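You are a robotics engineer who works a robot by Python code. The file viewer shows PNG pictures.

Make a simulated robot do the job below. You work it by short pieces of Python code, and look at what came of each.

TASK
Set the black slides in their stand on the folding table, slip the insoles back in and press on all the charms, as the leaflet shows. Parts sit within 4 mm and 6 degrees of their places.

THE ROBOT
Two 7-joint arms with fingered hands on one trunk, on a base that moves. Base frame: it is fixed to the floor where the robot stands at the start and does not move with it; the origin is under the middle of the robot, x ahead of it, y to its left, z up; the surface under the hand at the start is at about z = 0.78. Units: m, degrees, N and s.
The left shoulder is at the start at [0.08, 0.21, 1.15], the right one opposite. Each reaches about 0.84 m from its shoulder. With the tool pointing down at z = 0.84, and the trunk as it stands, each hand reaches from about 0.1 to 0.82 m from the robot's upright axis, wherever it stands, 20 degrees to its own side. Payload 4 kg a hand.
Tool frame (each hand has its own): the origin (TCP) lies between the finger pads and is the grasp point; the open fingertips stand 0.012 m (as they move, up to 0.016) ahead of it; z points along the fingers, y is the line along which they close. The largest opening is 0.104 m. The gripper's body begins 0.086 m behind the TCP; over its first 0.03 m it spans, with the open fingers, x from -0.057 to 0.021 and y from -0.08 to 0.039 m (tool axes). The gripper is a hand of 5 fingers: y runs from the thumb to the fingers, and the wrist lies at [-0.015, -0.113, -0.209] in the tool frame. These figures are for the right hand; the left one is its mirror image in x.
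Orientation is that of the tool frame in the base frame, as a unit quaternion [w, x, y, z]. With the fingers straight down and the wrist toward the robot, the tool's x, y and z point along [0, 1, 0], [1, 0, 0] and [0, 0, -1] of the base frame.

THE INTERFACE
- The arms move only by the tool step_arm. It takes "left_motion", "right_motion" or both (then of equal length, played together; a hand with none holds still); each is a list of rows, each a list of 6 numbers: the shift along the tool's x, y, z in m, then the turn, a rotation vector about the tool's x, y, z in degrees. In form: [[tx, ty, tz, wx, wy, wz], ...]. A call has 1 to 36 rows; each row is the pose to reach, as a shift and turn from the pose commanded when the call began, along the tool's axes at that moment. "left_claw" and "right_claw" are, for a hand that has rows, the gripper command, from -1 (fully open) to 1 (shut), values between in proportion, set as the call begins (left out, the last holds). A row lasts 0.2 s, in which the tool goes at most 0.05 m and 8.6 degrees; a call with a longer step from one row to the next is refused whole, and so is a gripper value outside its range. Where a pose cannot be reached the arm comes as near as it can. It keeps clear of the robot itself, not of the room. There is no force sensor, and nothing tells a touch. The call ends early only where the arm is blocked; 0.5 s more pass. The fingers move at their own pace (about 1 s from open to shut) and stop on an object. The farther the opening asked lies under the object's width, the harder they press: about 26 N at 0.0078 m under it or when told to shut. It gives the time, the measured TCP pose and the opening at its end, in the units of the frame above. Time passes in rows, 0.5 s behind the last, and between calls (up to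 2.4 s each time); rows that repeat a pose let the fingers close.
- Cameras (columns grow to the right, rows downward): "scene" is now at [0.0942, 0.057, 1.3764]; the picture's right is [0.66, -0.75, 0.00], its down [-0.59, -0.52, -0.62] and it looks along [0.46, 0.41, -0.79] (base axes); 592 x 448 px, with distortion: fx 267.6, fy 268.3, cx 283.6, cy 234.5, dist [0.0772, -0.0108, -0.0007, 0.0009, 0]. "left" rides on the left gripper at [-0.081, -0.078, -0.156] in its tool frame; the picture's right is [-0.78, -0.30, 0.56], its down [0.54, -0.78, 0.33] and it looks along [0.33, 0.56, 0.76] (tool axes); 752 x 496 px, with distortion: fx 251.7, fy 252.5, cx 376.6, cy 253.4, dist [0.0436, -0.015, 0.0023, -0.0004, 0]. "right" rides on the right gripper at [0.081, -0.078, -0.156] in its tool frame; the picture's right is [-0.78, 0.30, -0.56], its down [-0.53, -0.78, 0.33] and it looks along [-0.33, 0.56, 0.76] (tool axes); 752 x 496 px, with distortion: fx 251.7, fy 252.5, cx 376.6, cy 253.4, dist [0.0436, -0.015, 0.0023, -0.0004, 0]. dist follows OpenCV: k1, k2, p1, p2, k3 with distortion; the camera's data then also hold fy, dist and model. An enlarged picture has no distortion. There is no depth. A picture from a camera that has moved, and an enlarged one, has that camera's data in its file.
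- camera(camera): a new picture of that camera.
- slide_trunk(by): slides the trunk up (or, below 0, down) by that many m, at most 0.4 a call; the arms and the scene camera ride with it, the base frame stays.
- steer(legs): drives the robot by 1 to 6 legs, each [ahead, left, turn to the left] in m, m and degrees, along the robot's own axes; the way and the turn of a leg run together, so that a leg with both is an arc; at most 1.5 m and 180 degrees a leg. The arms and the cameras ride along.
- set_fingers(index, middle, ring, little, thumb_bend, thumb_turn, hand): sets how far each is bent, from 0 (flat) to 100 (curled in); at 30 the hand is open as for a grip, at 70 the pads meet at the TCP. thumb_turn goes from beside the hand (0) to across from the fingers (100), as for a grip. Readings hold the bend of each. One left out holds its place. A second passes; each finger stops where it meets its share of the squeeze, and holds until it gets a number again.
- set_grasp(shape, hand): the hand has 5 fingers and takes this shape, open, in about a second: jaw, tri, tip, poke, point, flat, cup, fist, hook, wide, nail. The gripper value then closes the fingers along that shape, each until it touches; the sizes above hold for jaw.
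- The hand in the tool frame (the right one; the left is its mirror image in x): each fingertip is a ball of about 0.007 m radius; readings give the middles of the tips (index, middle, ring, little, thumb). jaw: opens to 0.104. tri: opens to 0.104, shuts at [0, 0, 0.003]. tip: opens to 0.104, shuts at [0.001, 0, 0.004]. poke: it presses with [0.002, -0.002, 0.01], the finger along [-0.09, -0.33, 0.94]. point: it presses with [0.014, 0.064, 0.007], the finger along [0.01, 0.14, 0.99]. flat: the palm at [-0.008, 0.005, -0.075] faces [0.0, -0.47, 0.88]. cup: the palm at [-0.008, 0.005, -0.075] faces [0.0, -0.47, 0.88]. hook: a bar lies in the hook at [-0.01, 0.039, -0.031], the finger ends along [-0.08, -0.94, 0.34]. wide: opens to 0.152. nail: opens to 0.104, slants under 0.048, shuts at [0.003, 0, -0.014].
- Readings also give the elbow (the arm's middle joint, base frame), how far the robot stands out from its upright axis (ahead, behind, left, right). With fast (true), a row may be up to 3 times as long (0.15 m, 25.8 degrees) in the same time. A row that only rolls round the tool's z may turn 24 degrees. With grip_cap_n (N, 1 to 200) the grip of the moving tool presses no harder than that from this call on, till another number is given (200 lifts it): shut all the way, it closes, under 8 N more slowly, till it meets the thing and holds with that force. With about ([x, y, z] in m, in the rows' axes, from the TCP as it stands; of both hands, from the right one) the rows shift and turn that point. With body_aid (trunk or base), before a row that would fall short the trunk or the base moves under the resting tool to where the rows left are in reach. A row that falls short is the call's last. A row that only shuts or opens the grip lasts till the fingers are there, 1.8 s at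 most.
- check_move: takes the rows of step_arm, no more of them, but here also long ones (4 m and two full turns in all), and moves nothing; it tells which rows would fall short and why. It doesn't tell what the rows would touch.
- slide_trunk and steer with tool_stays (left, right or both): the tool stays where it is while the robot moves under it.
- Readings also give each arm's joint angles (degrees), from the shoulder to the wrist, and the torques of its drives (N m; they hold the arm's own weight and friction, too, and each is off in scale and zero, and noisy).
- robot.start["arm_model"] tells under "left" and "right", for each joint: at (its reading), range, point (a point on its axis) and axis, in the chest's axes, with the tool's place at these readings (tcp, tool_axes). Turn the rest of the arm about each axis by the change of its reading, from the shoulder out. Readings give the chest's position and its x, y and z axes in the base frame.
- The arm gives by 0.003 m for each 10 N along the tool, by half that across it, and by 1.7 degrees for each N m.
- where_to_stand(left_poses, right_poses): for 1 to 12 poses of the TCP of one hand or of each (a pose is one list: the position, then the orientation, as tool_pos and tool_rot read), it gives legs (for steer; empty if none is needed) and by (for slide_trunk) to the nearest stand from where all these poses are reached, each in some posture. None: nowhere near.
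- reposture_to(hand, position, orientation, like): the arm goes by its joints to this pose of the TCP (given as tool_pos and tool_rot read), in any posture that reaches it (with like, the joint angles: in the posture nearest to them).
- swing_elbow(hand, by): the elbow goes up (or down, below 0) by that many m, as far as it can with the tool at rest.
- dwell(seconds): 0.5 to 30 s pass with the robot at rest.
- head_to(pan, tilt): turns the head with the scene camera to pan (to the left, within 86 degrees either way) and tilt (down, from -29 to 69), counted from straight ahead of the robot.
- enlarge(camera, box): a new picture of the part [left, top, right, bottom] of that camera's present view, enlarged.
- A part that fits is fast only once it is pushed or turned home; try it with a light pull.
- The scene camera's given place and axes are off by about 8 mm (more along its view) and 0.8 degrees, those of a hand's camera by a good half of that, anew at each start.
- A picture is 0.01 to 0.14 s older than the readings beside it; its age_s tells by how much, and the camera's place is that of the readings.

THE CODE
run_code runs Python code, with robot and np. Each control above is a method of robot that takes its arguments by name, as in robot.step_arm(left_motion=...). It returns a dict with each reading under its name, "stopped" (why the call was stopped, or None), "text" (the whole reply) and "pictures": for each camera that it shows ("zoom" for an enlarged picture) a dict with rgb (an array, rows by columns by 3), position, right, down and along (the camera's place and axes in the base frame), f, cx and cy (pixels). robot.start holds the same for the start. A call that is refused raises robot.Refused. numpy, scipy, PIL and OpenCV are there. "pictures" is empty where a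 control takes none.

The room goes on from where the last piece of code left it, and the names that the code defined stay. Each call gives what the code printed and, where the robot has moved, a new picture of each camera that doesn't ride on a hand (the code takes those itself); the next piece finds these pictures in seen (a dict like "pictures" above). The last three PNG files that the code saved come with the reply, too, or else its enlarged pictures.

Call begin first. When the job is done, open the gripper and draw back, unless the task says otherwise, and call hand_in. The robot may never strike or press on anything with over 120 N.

Request:
begin()

```text
The code runs in /workdir/runs/start0.
clock: 0.0
left_tool_pos: [0.3472, 0.3893, 1.0647]
left_tool_rot: [0.0, 0.707, 0.707, -0.002]
left_opening: 0.1034
left_shape: jaw
left_bend: [30.0, 30.0, 30.0, 30.0, 30.0, 97.0]
left_fingertips: [[-0.0068, 0.0574, 0.0031], [0.0111, 0.0596, 0.004], [0.0279, 0.0604, -0.0005], [0.0423, 0.0569, -0.0189], [-0.0001, -0.059, 0.0019]]
left_joint angles: [82.5, 66.3, -32.0, 117.9, 76.0, -115.3, 12.0]
left_joint torques: [0.03, 8.76, 3.56, 0.0, -0.07, 0.84, 0.12]
left_elbow: [0.1038, 0.4741, 1.0151]
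right_tool_pos: [0.4993, 0.0929, 1.0738]
right_tool_rot: [0.0, 0.707, 0.707, -0.001]
right_opening: 0.1037
right_shape: jaw
right_bend: [30.0, 30.0, 30.0, 30.0, 30.0, 97.0]
right_fingertips: [[0.0059, 0.0585, 0.0031], [-0.0102, 0.0588, 0.0038], [-0.0281, 0.0593, 0.0], [-0.0438, 0.0567, -0.0187], [-0.0001, -0.0587, 0.0011]]
right_joint angles: [-44.6, 68.6, 2.0, 79.0, -29.3, -115.3, 23.0]
right_joint torques: [-0.81, 12.49, -0.65, 1.7, -0.49, 0.86, -0.21]
right_elbow: [0.2702, -0.019, 1.0217]
trunk travel left (down, up): [-0.525, 0.315]
robot x, y, heading: [-0.002, -0.0003, -0.0]
stands out: [0.575, 0.27, 0.545, 0.299]
chest position: [0.0031, 0.0023, 1.1497]
chest axes: [[1.0, 0.0, -0.0021], [0.0, 1.0, -0.0019], [0.0021, 0.0019, 1.0]]
head pan, tilt: [41.5, 51.6]
at 0 s; pictures: scene
```

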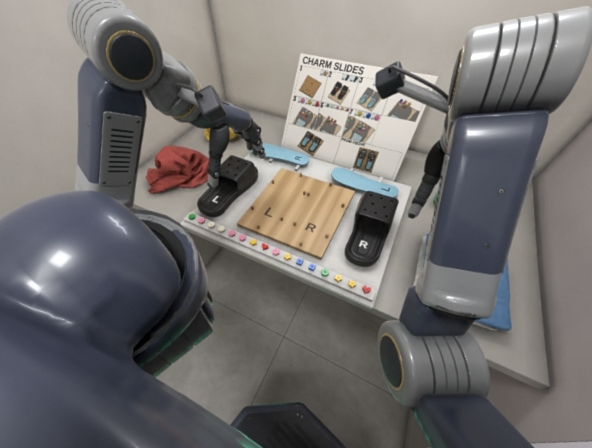

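```python
from PIL import Image
print(robot.start.keys())
print(robot.start['arm_model'])
r=robot.enlarge(camera='scene',box=[275,45,445,185])
print(r['text'])
Image.fromarray(r['pictures']['zoom']['rgb']).save('a.png')
print(r['pictures']['zoom']['rgb'].shape)
r=robot.enlarge(camera='scene',box=[170,125,420,315])
Image.fromarray(r['pictures']['zoom']['rgb']).save('b.png')
```

```text
dict_keys(['stopped', 'text', 'clock', 'left_tool_pos', 'left_tool_rot', 'left_opening', 'left_shape', 'left_bend', 'left_fingertips', 'left_joint angles', 'left_joint torques', 'left_elbow', 'right_tool_pos', 'right_tool_rot', 'right_opening', 'right_shape', 'right_bend', 'right_fingertips', 'right_joint angles', 'right_joint torques', 'right_elbow', 'trunk travel left (down, up)', 'robot x, y, heading', 'stands out', 'chest position', 'chest axes', 'head pan, tilt', 'pictures', 'arm_model'])
{'left': {'at': [82.46, 66.33, -32.04, 117.9, 75.99, -115.32, 11.95], 'range': [[-107.0, 107.0], [-66.0, 124.0], [-147.0, 147.0], [2.0, 147.0], [-164.0, 164.0], [-115.0, 115.0], [-172.0, 172.0]], 'point': [[0.0775, 0.2077, 0.0707], [0.0776, 0.2078, 0.0007], [0.0885, 0.2896, -0.0353], [0.1025, 0.4751, -0.1348], [0.1379, 0.4383, -0.051], [0.2289, 0.3996, 0.1274], [0.2712, 0.3998, 0.0716]], 'axis': [[-0.0021, -0.0019, 1.0], [0.9914, -0.1311, 0.0018], [-0.1209, -0.9087, 0.3996], [0.8134, -0.3214, -0.4848], [-0.4463, 0.1898, -0.8746], [-0.165, -0.9779, -0.128], [-0.6042, -0.0023, 0.7968]], 'slides': [False, False, False, False, False, False, False], 'tcp': [0.343, 0.3852, -0.0815], 'tool_axes': [[0.0, 1.0, 0.0029], [1.0, 0.0, 0.003], [0.003, 0.0029, -1.0]]}, 'right': {'at': [-44.55, 68.55, 2.0, 78.95, -29.29, -115.3, 22.98], 'range': [[-107.0, 107.0], [-66.0, 124.0], [-147.0, 147.0], [2.0, 147.0], [-164.0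, 164.0], [-115.0, 115.0], [-172.0, 172.0]], 'point': [[0.0775, -0.2123, 0.0699], [0.0776, -0.2122, -0.0001], [0.1374, -0.1534, -0.0328], [0.2712, -0.0207, -0.1277], [0.2981, 0.001, -0.0359], [0.3807, 0.0726, 0.1363], [0.423, 0.0727, 0.0806]], 'axis': [[0.0021, 0.0019, -1.0], [0.7015, -0.7126, 0.0001], [0.664, 0.6537, -0.363], [0.6921, -0.7211, -0.0324], [0.4049, 0.3507, 0.8444], [0.3113, -0.9212, 0.2334], [0.6042, 0.0023, -0.7968]], 'slides': [False, False, False, False, False, False, False], 'tcp': [0.4948, 0.0882, -0.0725], 'tool_axes': [[-0.0003, 1.0, 0.0027], [1.0, 0.0003, 0.003], [0.003, 0.0027, -1.0]]}}
3.35 times; it has an f, cx and cy of its own
(450, 592, 3)
at 0 s; pictures: a.png, b.png
```

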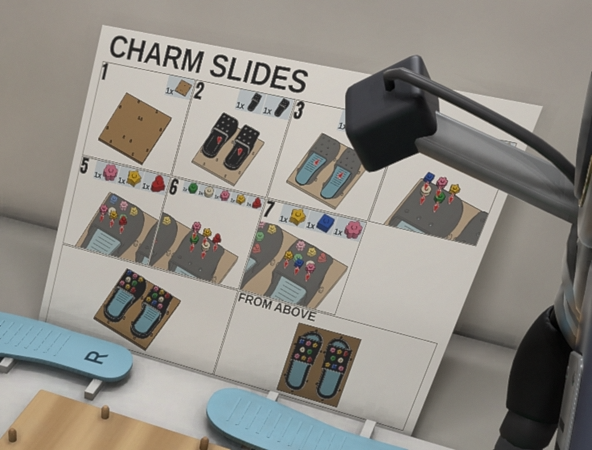

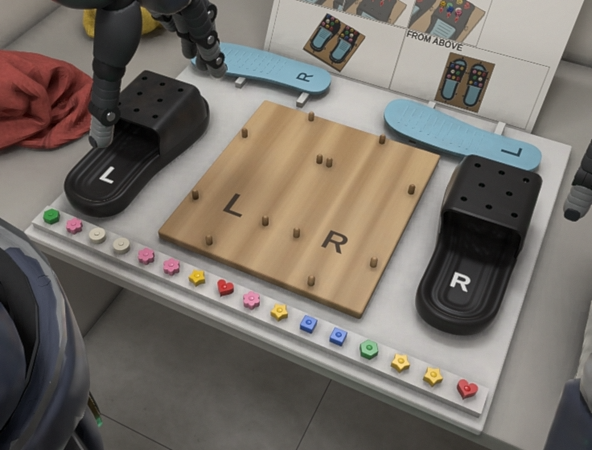

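```python
import cv2, time, json
from scipy.spatial.transform import Rotation as Rot
def save(pic,name,scale=1):
    im=Image.fromarray(pic['rgb'] if isinstance(pic,dict) else pic)
    if scale!=1: im=im.resize((int(im.width*scale),int(im.height*scale)),Image.LANCZOS)
    im.save(name)
l=robot.camera(camera='left'); r=robot.camera(camera='right')
print(l['text'])
print({k:v for k,v in l['pictures']['left'].items() if k!='rgb'})
print({k:v for k,v in robot.start['pictures']['scene'].items() if k!='rgb'})
print(l.keys())
save(l['pictures']['left'],'a.png',1.5); save(r['pictures']['right'],'b.png',1.5)
```

```text
taken
{'position': array([0.2696, 0.3092, 1.2209]), 'right': array([-0.2972, -0.7763, -0.556 ]), 'down': array([-0.7771,  0.5349, -0.3317]), 'along': array([ 0.5549,  0.3334, -0.7621]), 'f': 251.7, 'cx': 376.6, 'cy': 253.4, 'fy': 252.5, 'dist': array([ 0.0436, -0.015 ,  0.0023, -0.0004,  0.    ]), 'model': 'radial', 'age_s': 0.015}
{'position': array([0.0942, 0.057 , 1.3764]), 'right': array([ 6.632e-01, -7.484e-01,  1.000e-04]), 'down': array([-0.5877, -0.5208, -0.6191]), 'along': array([ 0.4634,  0.4106, -0.7853]), 'f': 267.6, 'cx': 283.6, 'cy': 234.5, 'fy': 268.3, 'dist': array([ 0.0772, -0.0108, -0.0007,  0.0009,  0.    ]), 'model': 'radial', 'age_s': 0.027}
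dict_keys(['stopped', 'text', 'taken', 'pictures'])
at 0 s; pictures: a.png, b.png
```

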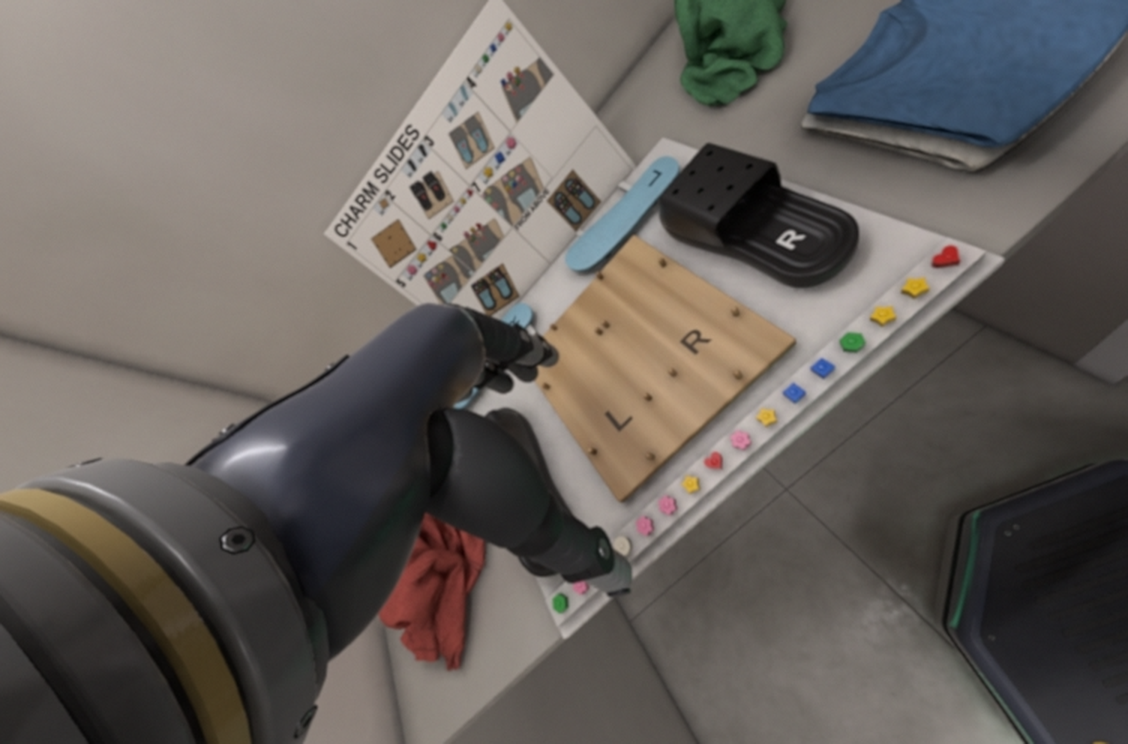

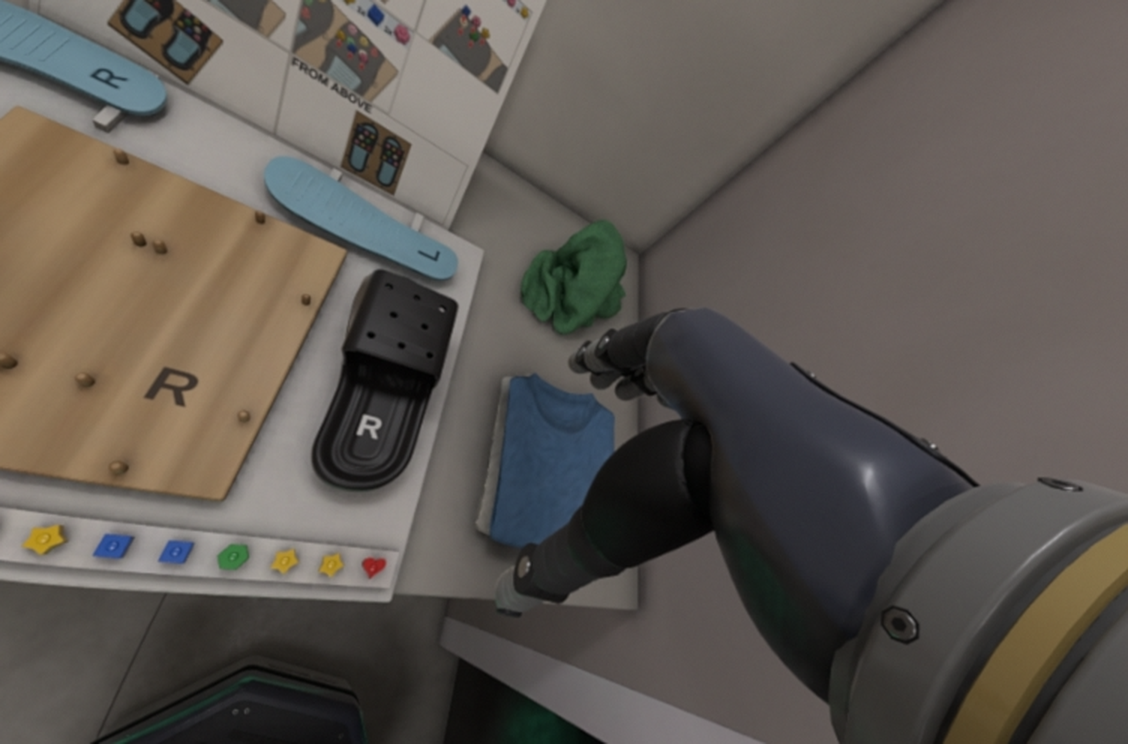

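```python
lib = r'''
import numpy as np, cv2, time, json
from PIL import Image
from scipy.spatial.transform import Rotation as Rot
def save(pic,name,scale=1):
    im=Image.fromarray(pic['rgb'] if isinstance(pic,dict) else pic)
    if scale!=1: im=im.resize((int(im.width*scale),int(im.height*scale)),Image.LANCZOS)
    im.save(name)
def KD(p):
    K=np.array([[p['f'],0,p['cx']],[0,p.get('fy',p['f']),p['cy']],[0,0,1.]])
    D=np.array(p.get('dist',np.zeros(5)),float)
    return K,D
def camR(p):
    R=np.array([p['right'],p['down'],p['along']],float).T
    U,_,Vt=np.linalg.svd(R); return U@Vt
def proj(p,X):
    X=np.asarray(X,float); sh=X.shape[:-1]; X=X.reshape(-1,3)
    K,D=KD(p); c=(X-p['position'])@camR(p)
    x=c[:,0]/c[:,2]; y=c[:,1]/c[:,2]; r2=x*x+y*y
    k=1+D[0]*r2+D[1]*r2*r2+D[4]*r2**3
    xd=x*k+2*D[2]*x*y+D[3]*(r2+2*x*x); yd=y*k+D[2]*(r2+2*y*y)+2*D[3]*x*y
    uv=np.stack([K[0,0]*xd+K[0,2],K[1,1]*yd+K[1,2]],-1)
    uv[(c[:,2]<=0)|(r2>4)]=-1e4
    return uv.reshape(sh+(2,))
def ray(p,uv):
    uv=np.asarray(uv,float); sh=uv.shape[:-1]
    K,D=KD(p); n=cv2.undistortPointsIter(uv.reshape(-1,1,2),K,D,None,None,(3,50,1e-9)).reshape(-1,2)
    d=np.c_[n,np.ones(len(n))]@camR(p).T
    d/=np.linalg.norm(d,axis=1)[:,None]
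    return d.reshape(sh+(3,))
def hit(p,uv,z):
    d=ray(p,uv); t=(z-p['position'][2])/d[...,2]
    return p['position']+d*t[...,None]
def tri(obs):
    A=np.zeros((3,3)); b=np.zeros(3); L=[]
    for p,uv in obs:
        d=ray(p,uv); M=np.eye(3)-np.outer(d,d); A+=M; b+=M@p['position']; L.append((M,p['position']))
    X=np.linalg.solve(A,b)
    return X,[float(np.linalg.norm(M@(X-o))) for M,o in L]
def q2R(q): return Rot.from_quat([q[1],q[2],q[3],q[0]]).as_matrix()
def R2q(R):
    q=Rot.from_matrix(R).as_quat(); return [float(q[3]),float(q[0]),float(q[1]),float(q[2])]
def Rz(a): return Rot.from_euler('z',a,degrees=True).as_matrix()
def Rx(a): return Rot.from_euler('x',a,degrees=True).as_matrix()
def Ry(a): return Rot.from_euler('y',a,degrees=True).as_matrix()
def ortho(p,c,z,w,h,res=0.001,yaw=0):
    # top-down: up in the picture = direction yaw; c = centre xy
    R=Rz(yaw); nx=int(round(w/res)); ny=int(round(h/res))
    u,v=np.meshgrid((np.arange(nx)-nx/2)*res,(np.arange(ny)-ny/2)*res)
    X=np.array([c[0],c[1],z])+(-v)[...,None]*R[:,0]+(-u)[...,None]*R[:,1]
    uv=proj(p,X).astype(np.float32)
    return cv2.remap(p['rgb'],uv[...,0],uv[...,1],cv2.INTER_CUBIC)
'''
open('lib.py','w').write(lib); exec(lib)
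S0=robot.start['pictures']['scene']; L0=l['pictures']['left']; R0=r['pictures']['right']
# corners of the stand & charms
for name,obs in {'FRcorner':[(S0,(322,257)),(L0,(795/1.5,342/1.5)),(R0,(222/1.5,498/1.5))],
 'heart':[(S0,(367,289)),(L0,(946/1.5,257/1.5)),(R0,(373/1.5,567/1.5))],
 'green':[(S0,(191.5,216)),(L0,(560/1.5,602/1.5))],
 'BR':[(S0,(355,190)),(L0,(633/1.5,236/1.5)),(R0,(346/1.5,250/1.5))],
 'matFR':[(S0,(374,307)),(L0,(1003/1.5,259/1.5)),(R0,(391/1.5,600/1.5))]}.items():
    print(name,tri(obs))
for n,p in zip('abc',[S0,L0,R0]):
    save(ortho(p,(0.5,0.3),0.785,1.0,0.8,0.001),n+'.png')
```

```text
FRcorner (array([0.4427854 , 0.23455738, 0.80609748]), [0.0014802430995263882, 0.004014777396800201, 0.0027027227104222096])
heart (array([0.43661824, 0.10412885, 0.81403602]), [0.002344713934270164, 0.005897909838870167, 0.0038481527456470737])
green (array([0.31897409, 0.61686893, 0.77925205]), [0.00393091580482565, 0.003930915804825608])
BR (array([0.7034752 , 0.30234946, 0.81342291]), [0.002511748933459286, 0.004982661616784478, 0.003801952847734198])
matFR (array([0.41849852, 0.07142771, 0.7951839 ]), [0.0015916806636132133, 0.0053108720124905385, 0.0039231207633346])
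at 0 s; pictures: a.png, b.png, c.png
```

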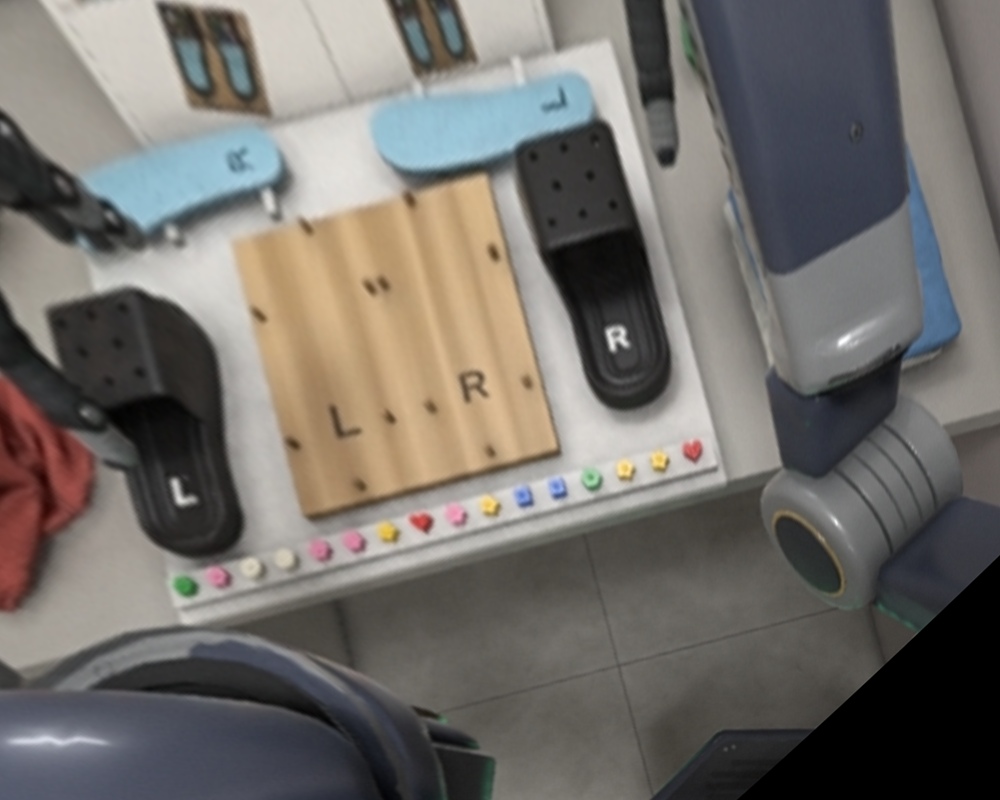

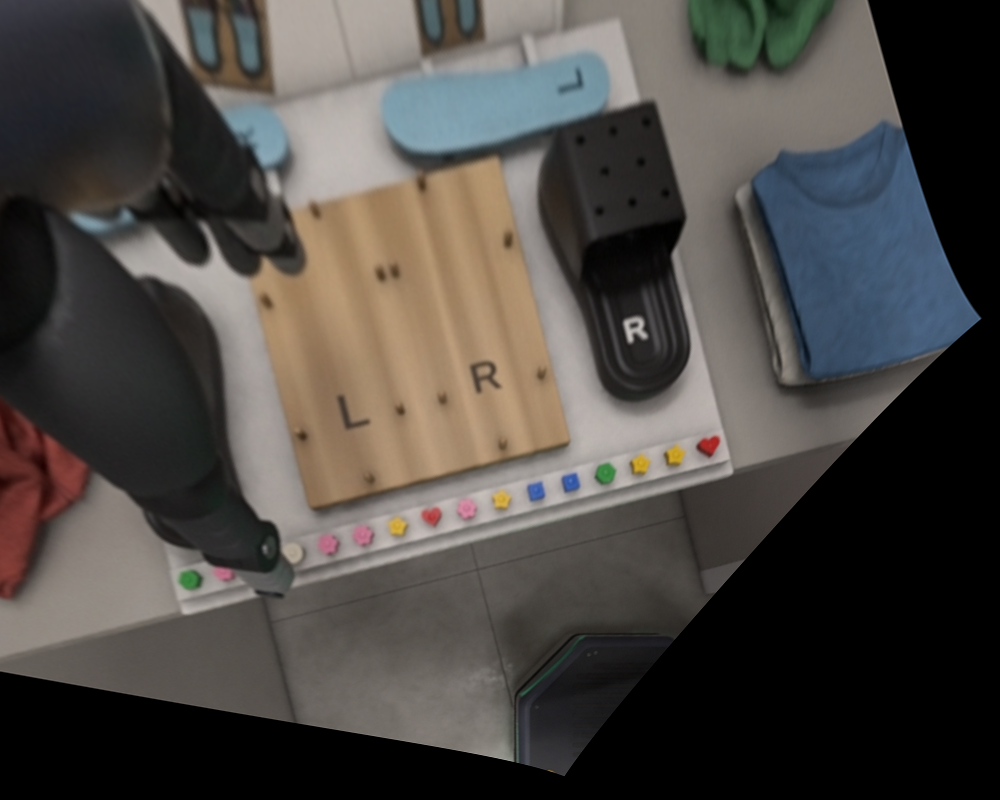

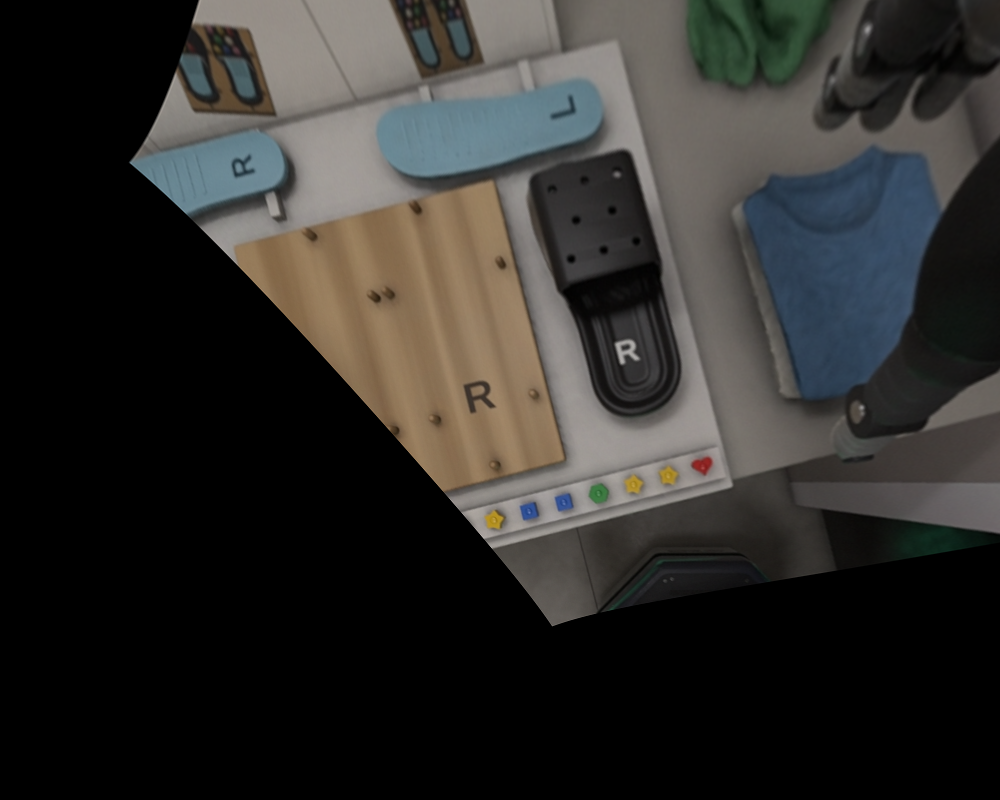

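```python
ims=[]
for pan,tilt in [(86,45),(-60,45),(0,60),(30,20)]:
    r=robot.head_to(pan=pan,tilt=tilt)
    ims.append(r['pictures']['scene']['rgb'] if r['pictures'] else robot.camera(camera='scene')['pictures']['scene']['rgb'])
print(r['text'])
save(np.vstack([np.hstack(ims[:2]),np.hstack(ims[2:])]),'a.png')
```

```text
clock: 7.4
left_tool_pos: [0.3468, 0.3891, 1.0648]
left_tool_rot: [0.0, 0.707, 0.707, -0.002]
left_opening: 0.1034
left_shape: jaw
left_bend: [30.0, 30.0, 30.0, 30.0, 30.0, 97.0]
left_fingertips: [[-0.0068, 0.0574, 0.0031], [0.0111, 0.0596, 0.004], [0.0279, 0.0604, -0.0005], [0.0423, 0.0569, -0.0189], [-0.0001, -0.059, 0.0019]]
left_joint angles: [82.5, 66.4, -32.0, 117.9, 76.1, -115.4, 12.0]
left_joint torques: [0.09, 8.81, 3.45, -0.09, -0.05, 0.83, 0.1]
left_elbow: [0.1038, 0.4741, 1.0151]
right_tool_pos: [0.4989, 0.0927, 1.0741]
right_tool_rot: [0.0, 0.707, 0.707, -0.001]
right_opening: 0.1037
right_shape: jaw
right_bend: [30.0, 30.0, 30.0, 30.0, 30.0, 97.0]
right_fingertips: [[0.0059, 0.0585, 0.0031], [-0.0102, 0.0588, 0.0038], [-0.0281, 0.0593, 0.0], [-0.0438, 0.0567, -0.0187], [-0.0001, -0.0587, 0.0011]]
right_joint angles: [-44.5, 68.6, 2.0, 78.9, -29.3, -115.4, 22.9]
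right_joint torques: [-0.91, 12.66, -1.18, 1.64, -0.53, 0.83, -0.23]
right_elbow: [0.2702, -0.019, 1.0217]
trunk travel left (down, up): [-0.525, 0.315]
robot x, y, heading: [-0.002, -0.0003, -0.0]
stands out: [0.575, 0.27, 0.545, 0.299]
chest position: [0.0031, 0.0023, 1.1497]
chest axes: [[1.0, 0.0, -0.0021], [0.0, 1.0, -0.0019], [0.0021, 0.0019, 1.0]]
head pan, tilt: [30.0, 20.0]
at 7 s; pictures: scene, a.png
```

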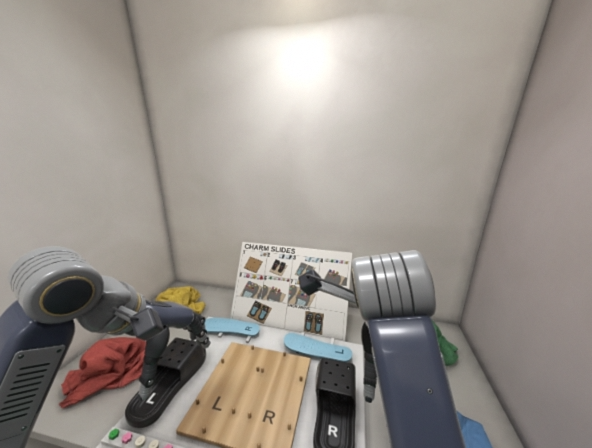

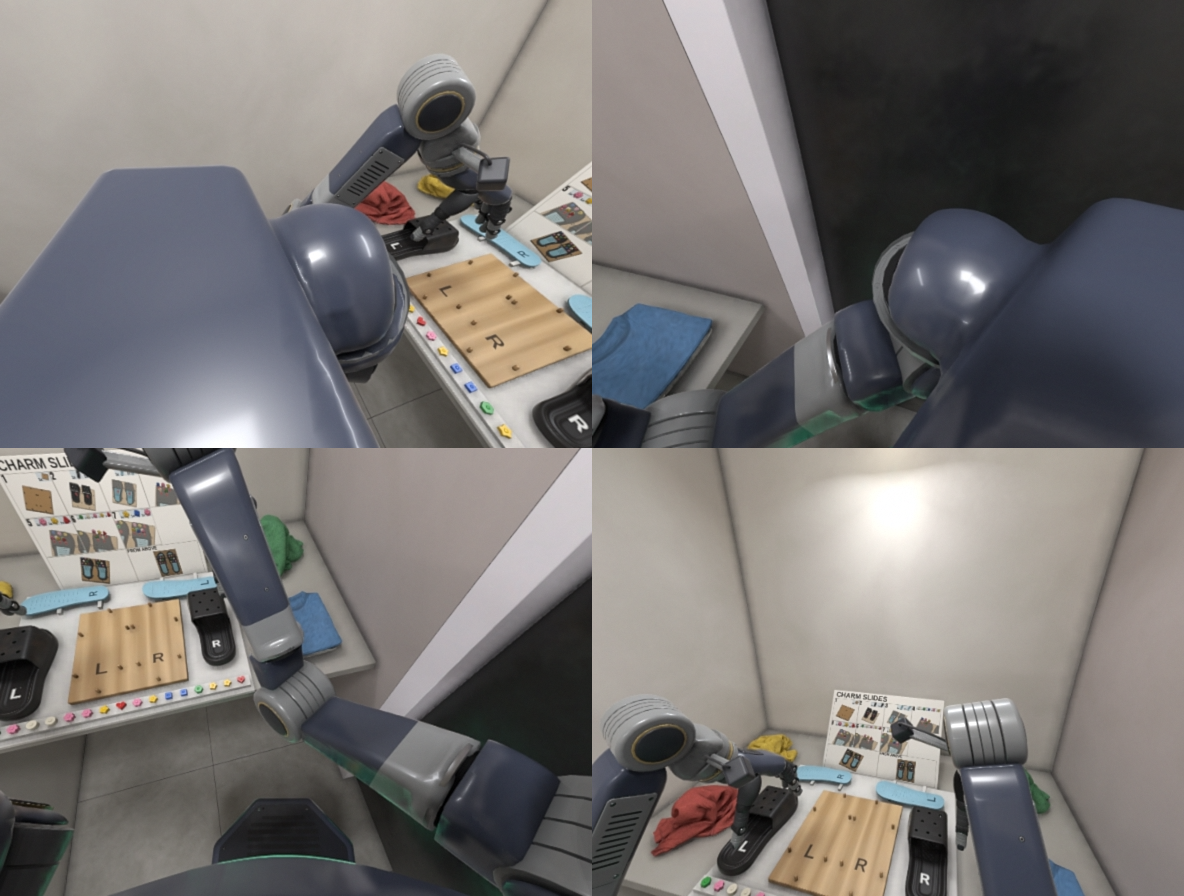

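```python
P=seen['scene']
th=14.5
def toT(X): return (np.asarray(X)@Rz(th))
for n,uv in {'backleft':(176,282),'backright':(462,322),'leftwall':(62,366),'rightwall':(530,430)}.items():
    print(n,toT(hit(P,uv,0.78)))
print('R0 corner',toT(hit(R0,(637/1.5,608/1.5),0.78)), toT(hit(R0,(640/1.5,252/1.5),0.78)))
print('L0 left',toT(hit(L0,(395/1.5,700/1.5),0.78)),toT(hit(L0,(385/1.5,630/1.5),0.78)))
print('floor left',toT(hit(L0,(700/1.5,740/1.5),0.0)),toT(hit(L0,(620/1.5,610/1.5),0.0)))
print('floor right',toT(hit(L0,(1080/1.5,362/1.5),0.0)),toT(hit(L0,(960/1.5,312/1.5),0.0)))
print('base',hit(L0,(950/1.5,620/1.5),0.2),hit(L0,(965/1.5,510/1.5),0.2))
a=hit(S0,(191.5,216),0.805); b=hit(S0,(367,289),0.805); print(a,b,np.degrees(np.arctan2(*(a-b)[[1,0]]))-90)
```

```text
backleft [1.07781155 0.80911268 0.78      ]
backright [ 1.11875977 -0.38189309  0.78      ]
leftwall [0.58135499 0.82305486 0.78      ]
rightwall [ 0.73361253 -0.39890716  0.78      ]
R0 corner [ 0.42492497 -0.36431743  0.78      ] [ 1.09364905 -0.36686641  0.78      ]
L0 left [0.51986461 0.82393598 0.78      ] [0.61363735 0.81997719 0.78      ]
floor left [0.22736841 0.81651819 0.        ] [0.55318437 0.83220897 0.        ]
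floor right [ 0.34863581 -0.38589797  0.        ] [ 0.56862726 -0.3760857   0.        ]
base [0.12633777 0.23712594 0.2       ] [0.26462486 0.10535125 0.2       ]
[0.3073421  0.59652521 0.805     ] [0.43943255 0.10416664 0.805     ] 15.017736109958534
at 7 s; pictures: none, as the robot has not moved
```

```python
lib2 = r'''
AM=robot.start['arm_model']
LAST={'r':robot.start}
def upd(r):
    if 'left_tool_pos' in r: LAST['r']=r
    return r
def pose(h,r=None):
    r=r or LAST['r']; return np.array(r[h+'_tool_pos'],float), q2R(r[h+'_tool_rot'])
def fk(h,q,chest=None):
    m=AM[h]; R=np.eye(3); t=np.zeros(3); pts=[]
    for i in range(7):
        p=R@np.array(m['point'][i])+t; a=R@np.array(m['axis'][i]); a/=np.linalg.norm(a)
        pts.append(p)
        Q=Rot.from_rotvec(a*np.radians(q[i]-m['at'][i])).as_matrix()
        R=Q@R; t=Q@(t-p)+p
    tcp=R@np.array(m['tcp'])+t; T=R@np.array(m['tool_axes']).T
    pts=np.array(pts)
    if chest is not None:
        cp,cR=chest; return cR@tcp+cp, cR@T, pts@cR.T+cp
    return tcp,T,pts
def chest(r=None):
    r=r or LAST['r']; return np.array(r['chest position']), np.array(r['chest axes']).T
def brief(r=None):
    r=r or LAST['r']
    s='t=%.1f stopped=%s base=%s chestz=%.3f out=%s\n'%(r['clock'],r['stopped'],r['robot x, y, heading'],r['chest position'][2],r['stands out'])
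    for h in ('left','right'):
        s+=' %s p=%s q=%s open=%.4f J=%s el=%s\n'%(h,r[h+'_tool_pos'],r[h+'_tool_rot'],r[h+'_opening'],r[h+'_joint angles'],r[h+'_elbow'])
    print(s,end='')
'''
open('lib2.py','w').write(lib2); exec(lib2)
upd(r)
for h in ('left','right'):
    print(fk(h,r[h+'_joint angles'],chest()))
    print(fk(h,[0,0,0,0,0,0,0]))
print(robot.check_move(left_motion=[[-0.17,0.03,0,0,0,0]])['text'])
print(type(r['left_tool_pos']), r['left_tool_rot'])
```

```text
(array([0.34544834, 0.38736506, 1.06697903]), array([[-1.65611648e-04,  1.00000669e+00, -3.30810774e-05],
       [ 1.00000552e+00,  1.78333743e-04,  9.73603040e-04],
       [ 9.73606403e-04, -3.29112729e-05, -1.00001224e+00]]), array([[0.08074847, 0.21013433, 1.21984262],
       [0.08070149, 0.2101013 , 1.14984222],
       [0.09147459, 0.2918842 , 1.11376466],
       [0.10516353, 0.47732109, 1.01410275],
       [0.14070887, 0.44062061, 1.09788521],
       [0.23197958, 0.40214789, 1.27619681],
       [0.27411025, 0.40224768, 1.22026829]]))
(array([ 0.04401243,  0.19445683, -0.83484908]), array([[-8.26335430e-05,  7.99871340e-01, -6.00181524e-01],
       [ 1.00000240e+00,  1.21259304e-03,  1.46677824e-03],
       [ 1.89577120e-03, -6.00177782e-01, -7.99873363e-01]]), array([[ 0.0775    ,  0.2077    ,  0.0707    ],
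       [ 0.07760812,  0.20787526,  0.00070016],
       [ 0.07776167,  0.2080318 , -0.08933318],
       [ 0.05815523,  0.20843025, -0.29938538],
       [ 0.07836569,  0.20862212, -0.39541319],
       [ 0.07881183,  0.20902197, -0.59938596],
       [ 0.07893827,  0.20919003, -0.66940686]]))
(array([0.49775488, 0.08984173, 1.07603259]), array([[-8.42066663e-06,  1.00000654e+00, -6.53068731e-04],
       [ 1.00000529e+00,  2.00884788e-05, -6.46571270e-04],
       [-6.45661852e-04, -6.53888101e-04, -1.00001173e+00]]), array([[ 0.08074679, -0.20986719,  1.21984062],
       [ 0.08069976, -0.20990015,  1.14984022],
       [ 0.14050281, -0.1511943 ,  1.11697604],
       [ 0.27427846, -0.01873293,  1.02170718],
       [ 0.30139038,  0.00311784,  1.11340944],
       [ 0.38441399,  0.07497352,  1.28529992],
       [ 0.42651024,  0.07487483,  1.22944548]]))
(array([ 0.04407595, -0.19550216, -0.83553567]), array([[-8.80583976e-05,  7.99949924e-01, -6.00075841e-01],
       [ 1.00000161e+00,  1.30031917e-03,  1.57499812e-03],
       [ 2.03605079e-03, -6.00072928e-01, -7.99951745e-01]]), array([[ 7.75000000e-02, -2.12300000e-01,  6.99000000e-02],
       [ 7.75903554e-02, -2.12157545e-01, -9.99395897e-05],
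       [ 7.77584125e-02, -2.12030340e-01, -9.01150804e-02],
       [ 5.81781813e-02, -2.11615587e-01, -3.00196452e-01],
       [ 7.84369731e-02, -2.11426189e-01, -3.96171894e-01],
       [ 7.88535785e-02, -2.10965362e-01, -6.00137023e-01],
       [ 7.90297412e-02, -2.10901026e-01, -6.70078104e-01]]))
every row is in reach
left fingertips at the last pose, as now bent (base frame): [[0.434, 0.212, 1.063], [0.435, 0.229, 1.062], [0.436, 0.246, 1.066], [0.433, 0.261, 1.085], [0.317, 0.218, 1.064]]
<class 'list'> [0.0, 0.707, 0.707, -0.002]
at 7 s; pictures: scene
```

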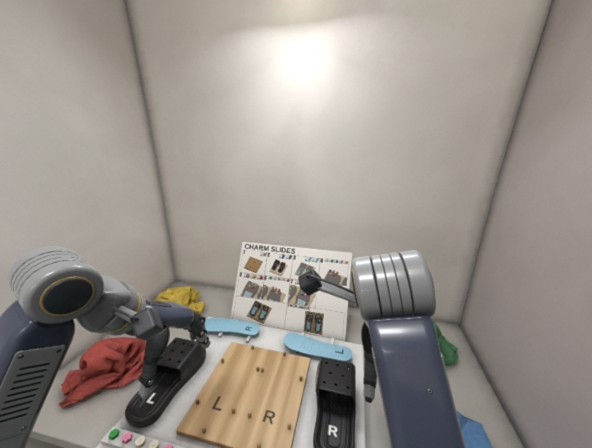

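```python
r=upd(robot.slide_trunk(by=0.1,tool_stays='both')); brief()
r=upd(robot.steer(legs=[[0.02,0.15,0]],tool_stays='both')); brief()
r=upd(robot.steer(legs=[[0.0,0.1,0],[0,0,14.7]],tool_stays='both')); brief()
print(r['text'][:300])
r=upd(robot.head_to(pan=0,tilt=50))
```

```text
t=9.6 stopped=None base=[-0.002, -0.0003, -0.0] chestz=1.247 out=[0.575, 0.27, 0.489, 0.299]
 left p=[0.3474, 0.3897, 1.0644] q=[0.0, 0.707, 0.707, -0.002] open=0.1034 J=[90.4, 45.4, -44.7, 123.8, 60.4, -107.2, -1.3] el=[0.0629, 0.416, 1.0246]
 right p=[0.4992, 0.0927, 1.0733] q=[0.0, 0.707, 0.707, -0.001] open=0.1037 J=[-45.4, 53.1, 3.2, 84.2, -27.9, -106.1, 27.4] el=[0.239, -0.0475, 1.0519]
t=12.8 stopped=None base=[0.0138, 0.1283, 0.0] chestz=1.250 out=[0.559, 0.27, 0.481, 0.299]
 left p=[0.3474, 0.3864, 1.0652] q=[-0.001, 0.708, 0.707, -0.001] open=0.1034 J=[75.9, 43.4, -52.5, 143.0, 51.4, -115.3, 25.5] el=[0.1319, 0.5304, 1.0247]
 right p=[0.4989, 0.0892, 1.0754] q=[0.0, 0.707, 0.707, -0.001] open=0.1037 J=[-34.9, 43.4, 7.2, 105.7, -23.4, -112.9, 11.9] el=[0.2504, 0.0278, 1.0213]
t=14.0 stopped=None base=[0.0157, 0.134, -0.2] chestz=1.250 out=[0.559, 0.27, 0.486, 0.3]
 left p=[0.3462, 0.3852, 1.0655] q=[0.0, 0.708, 0.706, 0.0] open=0.1034 J=[72.7, 45.3, -54.4, 144.1, 50.3, -115.7, 30.8] el=[0.1415, 0.5491, 1.0324]
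 right p=[0.4986, 0.0862, 1.0754] q=[-0.002, 0.707, 0.707, -0.001] open=0.1037 J=[-33.2, 42.8, 8.0, 107.4, -22.5, -113.5, 9.8] el=[0.2538, 0.031, 1.0169]
clock: 14.0
left_tool_pos: [0.3462, 0.3852, 1.0655]
left_tool_rot: [0.0, 0.708, 0.706, 0.0]
left_opening: 0.1034
left_shape: jaw
left_bend: [30.0, 30.0, 30.0, 30.0, 30.0, 97.0]
left_fingertips: [[-0.0068, 0.0574, 0.0031], [0.0111, 0.0596, 0.004], [0.0279, 0.0604, -0.0005], [0.0423, 0.0569, -0.0189],
at 15 s; pictures: scene
```

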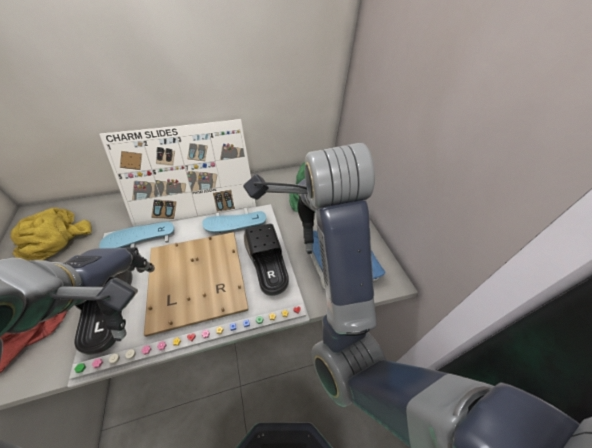

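```python
lib3 = r'''
def DOWN(yaw=0):
    return Rz(yaw)@np.array([[0,1,0],[1,0,0],[0,0,-1.]]).T
def relrow(p0,R0,p,R):
    return [float(x) for x in np.r_[R0.T@(np.asarray(p)-p0),Rot.from_matrix(R0.T@R).as_rotvec(degrees=True)]]
def interp(pa,Ra,pb,Rb,step=0.04,astep=7.5,n=None):
    pa=np.asarray(pa,float); pb=np.asarray(pb,float)
    rv=Rot.from_matrix(Ra.T@Rb).as_rotvec()
    if n is None: n=max(1,int(np.ceil(np.linalg.norm(pb-pa)/step-1e-6)),int(np.ceil(np.degrees(np.linalg.norm(rv))/astep-1e-6)))
    return [(pa+(pb-pa)*k/n,Ra@Rot.from_rotvec(rv*k/n).as_matrix()) for k in range(1,n+1)]
def path_rows(h,wps,step=0.04,astep=7.5,start=None):
    p0,R0=start if start is not None else pose(h); out=[]; pa,Ra=p0,R0
    for w in wps:
        pb=np.asarray(w[0],float); Rb=Ra if w[1] is None else w[1]
        out+=interp(pa,Ra,pb,Rb,w[2] if len(w)>2 else step,astep); pa,Ra=pb,Rb
    return [relrow(p0,R0,p,R) for p,R in out]
def check(h,wps,**k):
    rows=path_rows(h,wps,**k)
    t=robot.check_move(**{h+'_motion':rows[:36]})['text']
    return t
def go(h,wps,claw=None,step=0.04,astep=7.5,hold=0,chk=True,**kw):
    rows=path_rows(h,wps,step,astep); rows+= [rows[-1]]*hold
    if len(rows)>36: raise Exception('too many rows %d'%len(rows))
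    if chk:
        t=robot.check_move(**{h+'_motion':rows})['text']
        if not t.startswith('every row is in reach'): raise Exception(t)
    a={h+'_motion':rows}; a.update(kw)
    if claw is not None: a[h+'_claw']=claw
    r=upd(robot.step_arm(**a))
    p,R=pose(h); e=p-np.asarray(wps[-1][0]); 
    if r['stopped'] or np.linalg.norm(e)>0.003: print('!!',h,'stopped',r['stopped'],'err mm',np.round(e*1000,1))
    return r
def cam(c): return robot.camera(camera=c)['pictures'][c]
def zoom(c,box): return robot.enlarge(camera=c,box=[int(round(b)) for b in box])['pictures']['zoom']
RT=Rz(14.7)
def T2W(u,v,z): return RT@np.array([u,v,z],float)
def W2T(X): return np.asarray(X)@RT
'''
open('lib3.py','w').write(lib3); exec(lib3)
r=go('left',[(T2W(0.52,0.44,1.07),DOWN(10))]); brief()
print(r['pictures'].keys())
```

```text
!! left stopped None err mm [ 2.4 -4.7  0. ]
t=17.5 stopped=None base=[0.0157, 0.134, -0.2] chestz=1.250 out=[0.559, 0.27, 0.517, 0.298]
 left p=[0.3937, 0.5529, 1.07] q=[0.003, 0.644, 0.765, 0.0] open=0.1034 J=[93.0, 53.7, -54.2, 119.2, 57.7, -97.9, 10.3] el=[0.0697, 0.5807, 1.0656]
 right p=[0.4997, 0.088, 1.0734] q=[0.0, 0.707, 0.707, -0.001] open=0.1037 J=[-33.2, 42.6, 8.1, 107.4, -22.4, -113.2, 9.9] el=[0.253, 0.0315, 1.0148]
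dict_keys([])
at 18 s; pictures: scene
```

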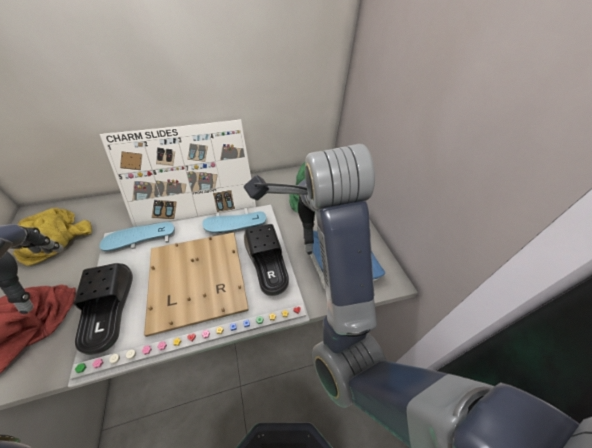

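```python
r=upd(robot.steer(legs=[[0.0,0.112,0]],tool_stays='both')); brief()
r=upd(robot.steer(legs=[[0,0,14.9]],tool_stays='both')); brief()
r=upd(robot.head_to(pan=0,tilt=40)); brief()
```

```text
t=20.2 stopped=None base=[0.0193, 0.2477, -0.3] chestz=1.251 out=[0.559, 0.27, 0.522, 0.293]
 left p=[0.3938, 0.5505, 1.0706] q=[0.003, 0.645, 0.764, 0.001] open=0.1034 J=[78.7, 53.6, -58.7, 133.5, 49.7, -106.7, 33.8] el=[0.1282, 0.6911, 1.0654]
 right p=[0.4993, 0.0855, 1.075] q=[-0.001, 0.709, 0.705, -0.002] open=0.1037 J=[-22.8, 41.5, 19.5, 114.5, -16.5, -115.3, -8.7] el=[0.2643, 0.1154, 1.0122]
t=22.8 stopped=None base=[0.0186, 0.2484, 14.6] chestz=1.249 out=[0.518, 0.27, 0.503, 0.346]
 left p=[0.3939, 0.5504, 1.0704] q=[0.001, 0.643, 0.765, -0.001] open=0.1034 J=[53.9, 60.0, -61.8, 123.6, 46.8, -101.7, 39.6] el=[0.1177, 0.7161, 1.0881]
 right p=[0.4989, 0.0852, 1.0754] q=[0.0, 0.71, 0.704, 0.001] open=0.1037 J=[-27.3, 48.2, 46.9, 125.9, -33.2, -115.5, -32.4] el=[0.2995, 0.2215, 1.041]
t=23.9 stopped=None base=[0.0186, 0.2484, 14.6] chestz=1.249 out=[0.518, 0.27, 0.503, 0.346]
 left p=[0.3938, 0.5502, 1.0703] q=[0.001, 0.643, 0.765, -0.001] open=0.1034 J=[54.0, 60.0, -61.8, 123.7, 46.8, -101.7, 39.6] el=[0.1197, 0.7168, 1.0881]
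 right p=[0.4972, 0.0833, 1.0746] q=[0.0, 0.71, 0.705, -0.001] open=0.1037 J=[-27.3, 48.2, 46.8, 125.9, -33.2, -115.5, -32.4] el=[0.2995, 0.2215, 1.041]
at 24 s; pictures: scene
```

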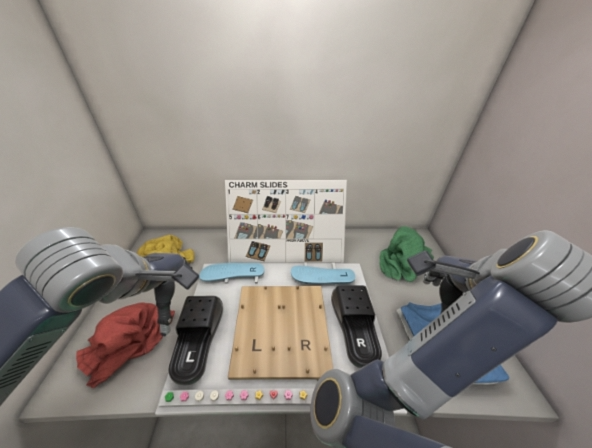

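```python
lib4 = r'''
from scipy.optimize import least_squares
def ik(h,p,R,q0,ch=None,w=0.002,qref=None):
    ch=ch or chest(); rg=np.array(AM[h]['range']); qref=np.array(q0 if qref is None else qref,float)
    def f(q):
        t,T,_=fk(h,q,ch)
        return np.r_[(t-p)*1000,Rot.from_matrix(R.T@T).as_rotvec(degrees=True)*3,(q-qref)*w]
    s=least_squares(f,np.clip(q0,rg[:,0]+1.01,rg[:,1]-1.01),bounds=(rg[:,0]+1,rg[:,1]-1))
    return s.x,float(np.linalg.norm(s.fun[:6]))
'''
open('lib4.py','w').write(lib4); exec(lib4)
np.set_printoptions(precision=4,suppress=True,linewidth=160)
q=[54.0, 60.0, -61.8, 123.7, 46.8, -101.7, 39.6]
print(fk('left',q)[0],fk('right',q)[0])
for q1 in (0,20,40,60):
    qq,e=ik('right',T2W(0.52,0.02,1.07),DOWN(14.7),[q1,45,-40,115,40,-105,30],w=0.01)
    print(qq.round(0),e,W2T(fk('right',qq,chest())[2][3]))
z=zoom('scene',[222,176,350,272]); save(z,'a.png',2)
```

```text
[ 0.4361  0.1943 -0.1765] [ 0.4361 -0.1979 -0.1773]
[  42.   45.  -44.  123.   31. -114.   26.] 0.001834942492143959 [ 0.3016 -0.1222  1.0277]
[  42.   45.  -44.  123.   31. -114.   26.] 0.0009001708324076632 [ 0.3016 -0.1222  1.0277]
[  44.   47.  -46.  123.   33. -113.   28.] 0.0006308486687983428 [ 0.3002 -0.1314  1.0332]
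[  48.   50.  -51.  123.   36. -111.   32.] 0.0008680645051652115 [ 0.2972 -0.1494  1.0455]
at 24 s; pictures: a.png
```

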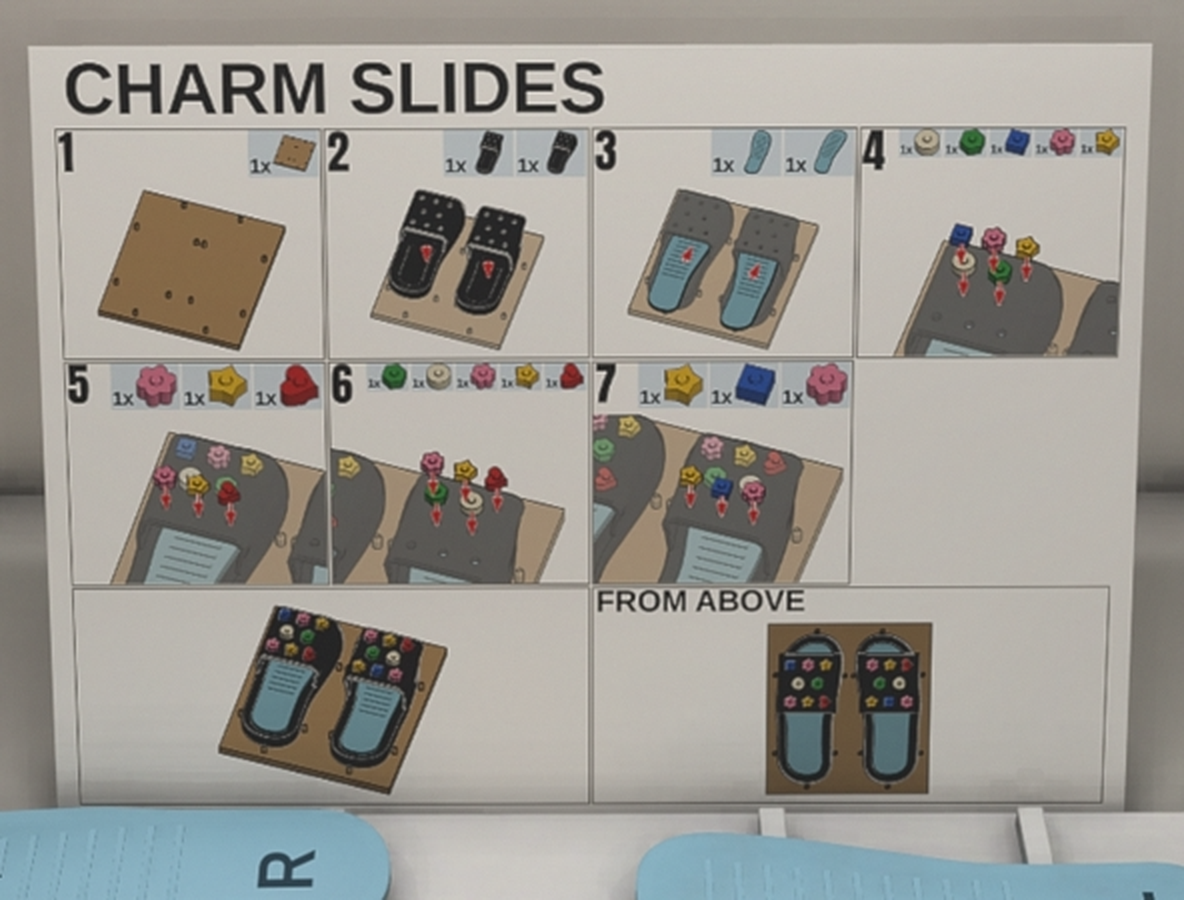

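```python
p=T2W(0.52,0.0,1.07)
qq,e=ik('right',p,DOWN(14.7),[48,50,-51,123,36,-111,32],w=0.01)
r=upd(robot.reposture_to(hand='right',position=p.tolist(),orientation=R2q(DOWN(14.7)),like=qq.tolist())); brief()
r=upd(robot.head_to(pan=0,tilt=55)); 
S1=cam('scene')
save(S1,'a.png',2)
```

```text
t=28.3 stopped=None base=[0.0186, 0.2484, 14.6] chestz=1.248 out=[0.518, 0.27, 0.502, 0.518]
 left p=[0.3947, 0.5491, 1.0707] q=[0.001, 0.643, 0.765, -0.001] open=0.1034 J=[54.0, 60.0, -61.8, 123.6, 46.8, -101.7, 39.5] el=[0.1197, 0.7168, 1.0881]
 right p=[0.503, 0.1322, 1.0705] q=[-0.001, 0.61, 0.792, 0.001] open=0.1037 J=[60.8, 59.9, -61.6, 123.3, 48.0, -100.7, 37.5] el=[0.3089, -0.129, 1.091]
at 29 s; pictures: scene, a.png
```

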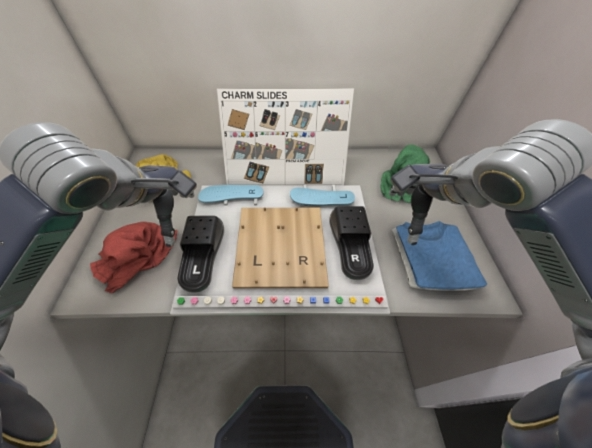

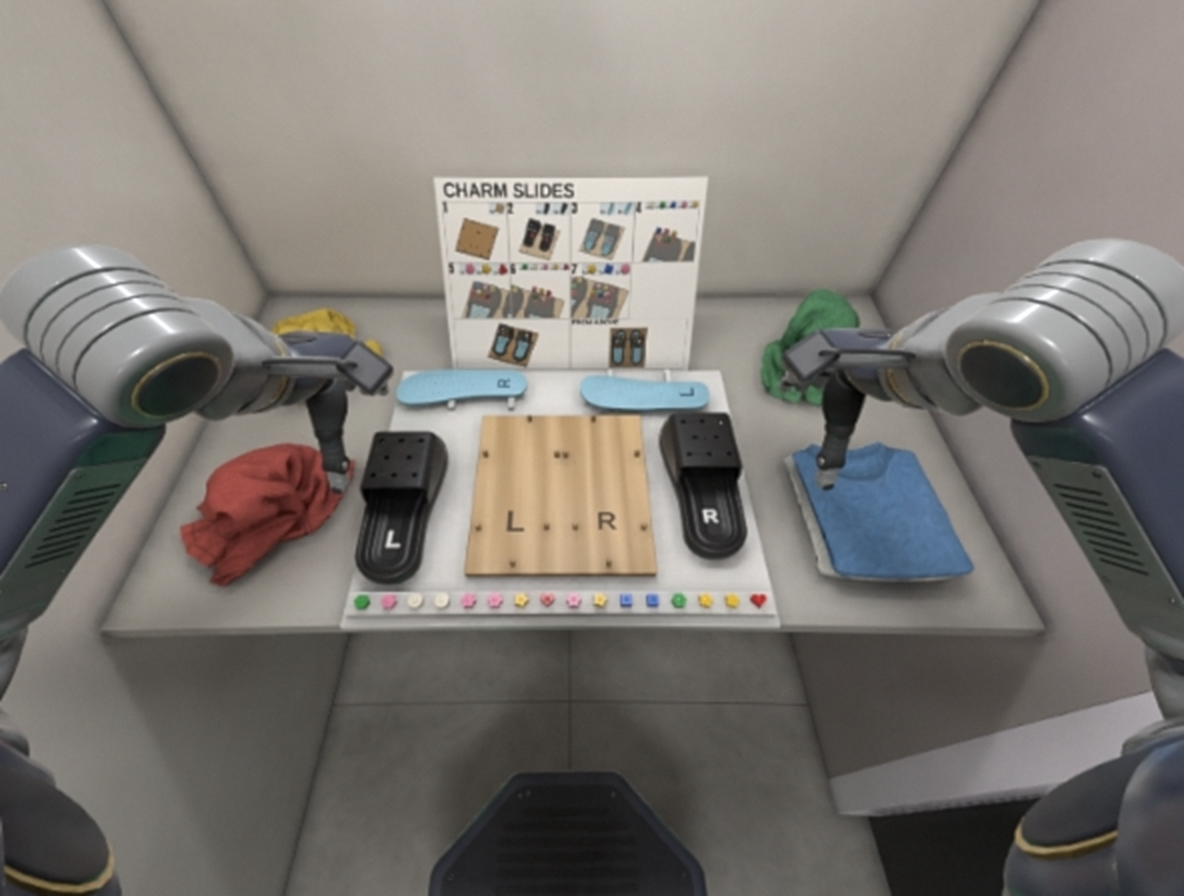

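```python
save(zoom('scene',[168,180,290,300]),'a.png',2)
save(zoom('scene',[275,180,395,300]),'b.png',2)
z1=zoom('scene',[170,270,280,330]); z2=zoom('scene',[280,270,390,330])
print(z1['rgb'].shape, {k:v for k,v in z1.items() if k!='rgb'})
save(np.vstack([z1['rgb'][120:330],z2['rgb'][120:330]]),'c.png',2)
```

```text
(450, 592, 3) {'position': array([0.1251, 0.2767, 1.471 ]), 'right': array([ 0.2518, -0.9678, -0.0001]), 'down': array([-0.7935, -0.2064, -0.5725]), 'along': array([ 0.554 ,  0.1442, -0.8199]), 'f': 1459.2, 'cx': 611.4, 'cy': -127.7, 'age_s': 0.038}
at 29 s; pictures: a.png, b.png, c.png
```

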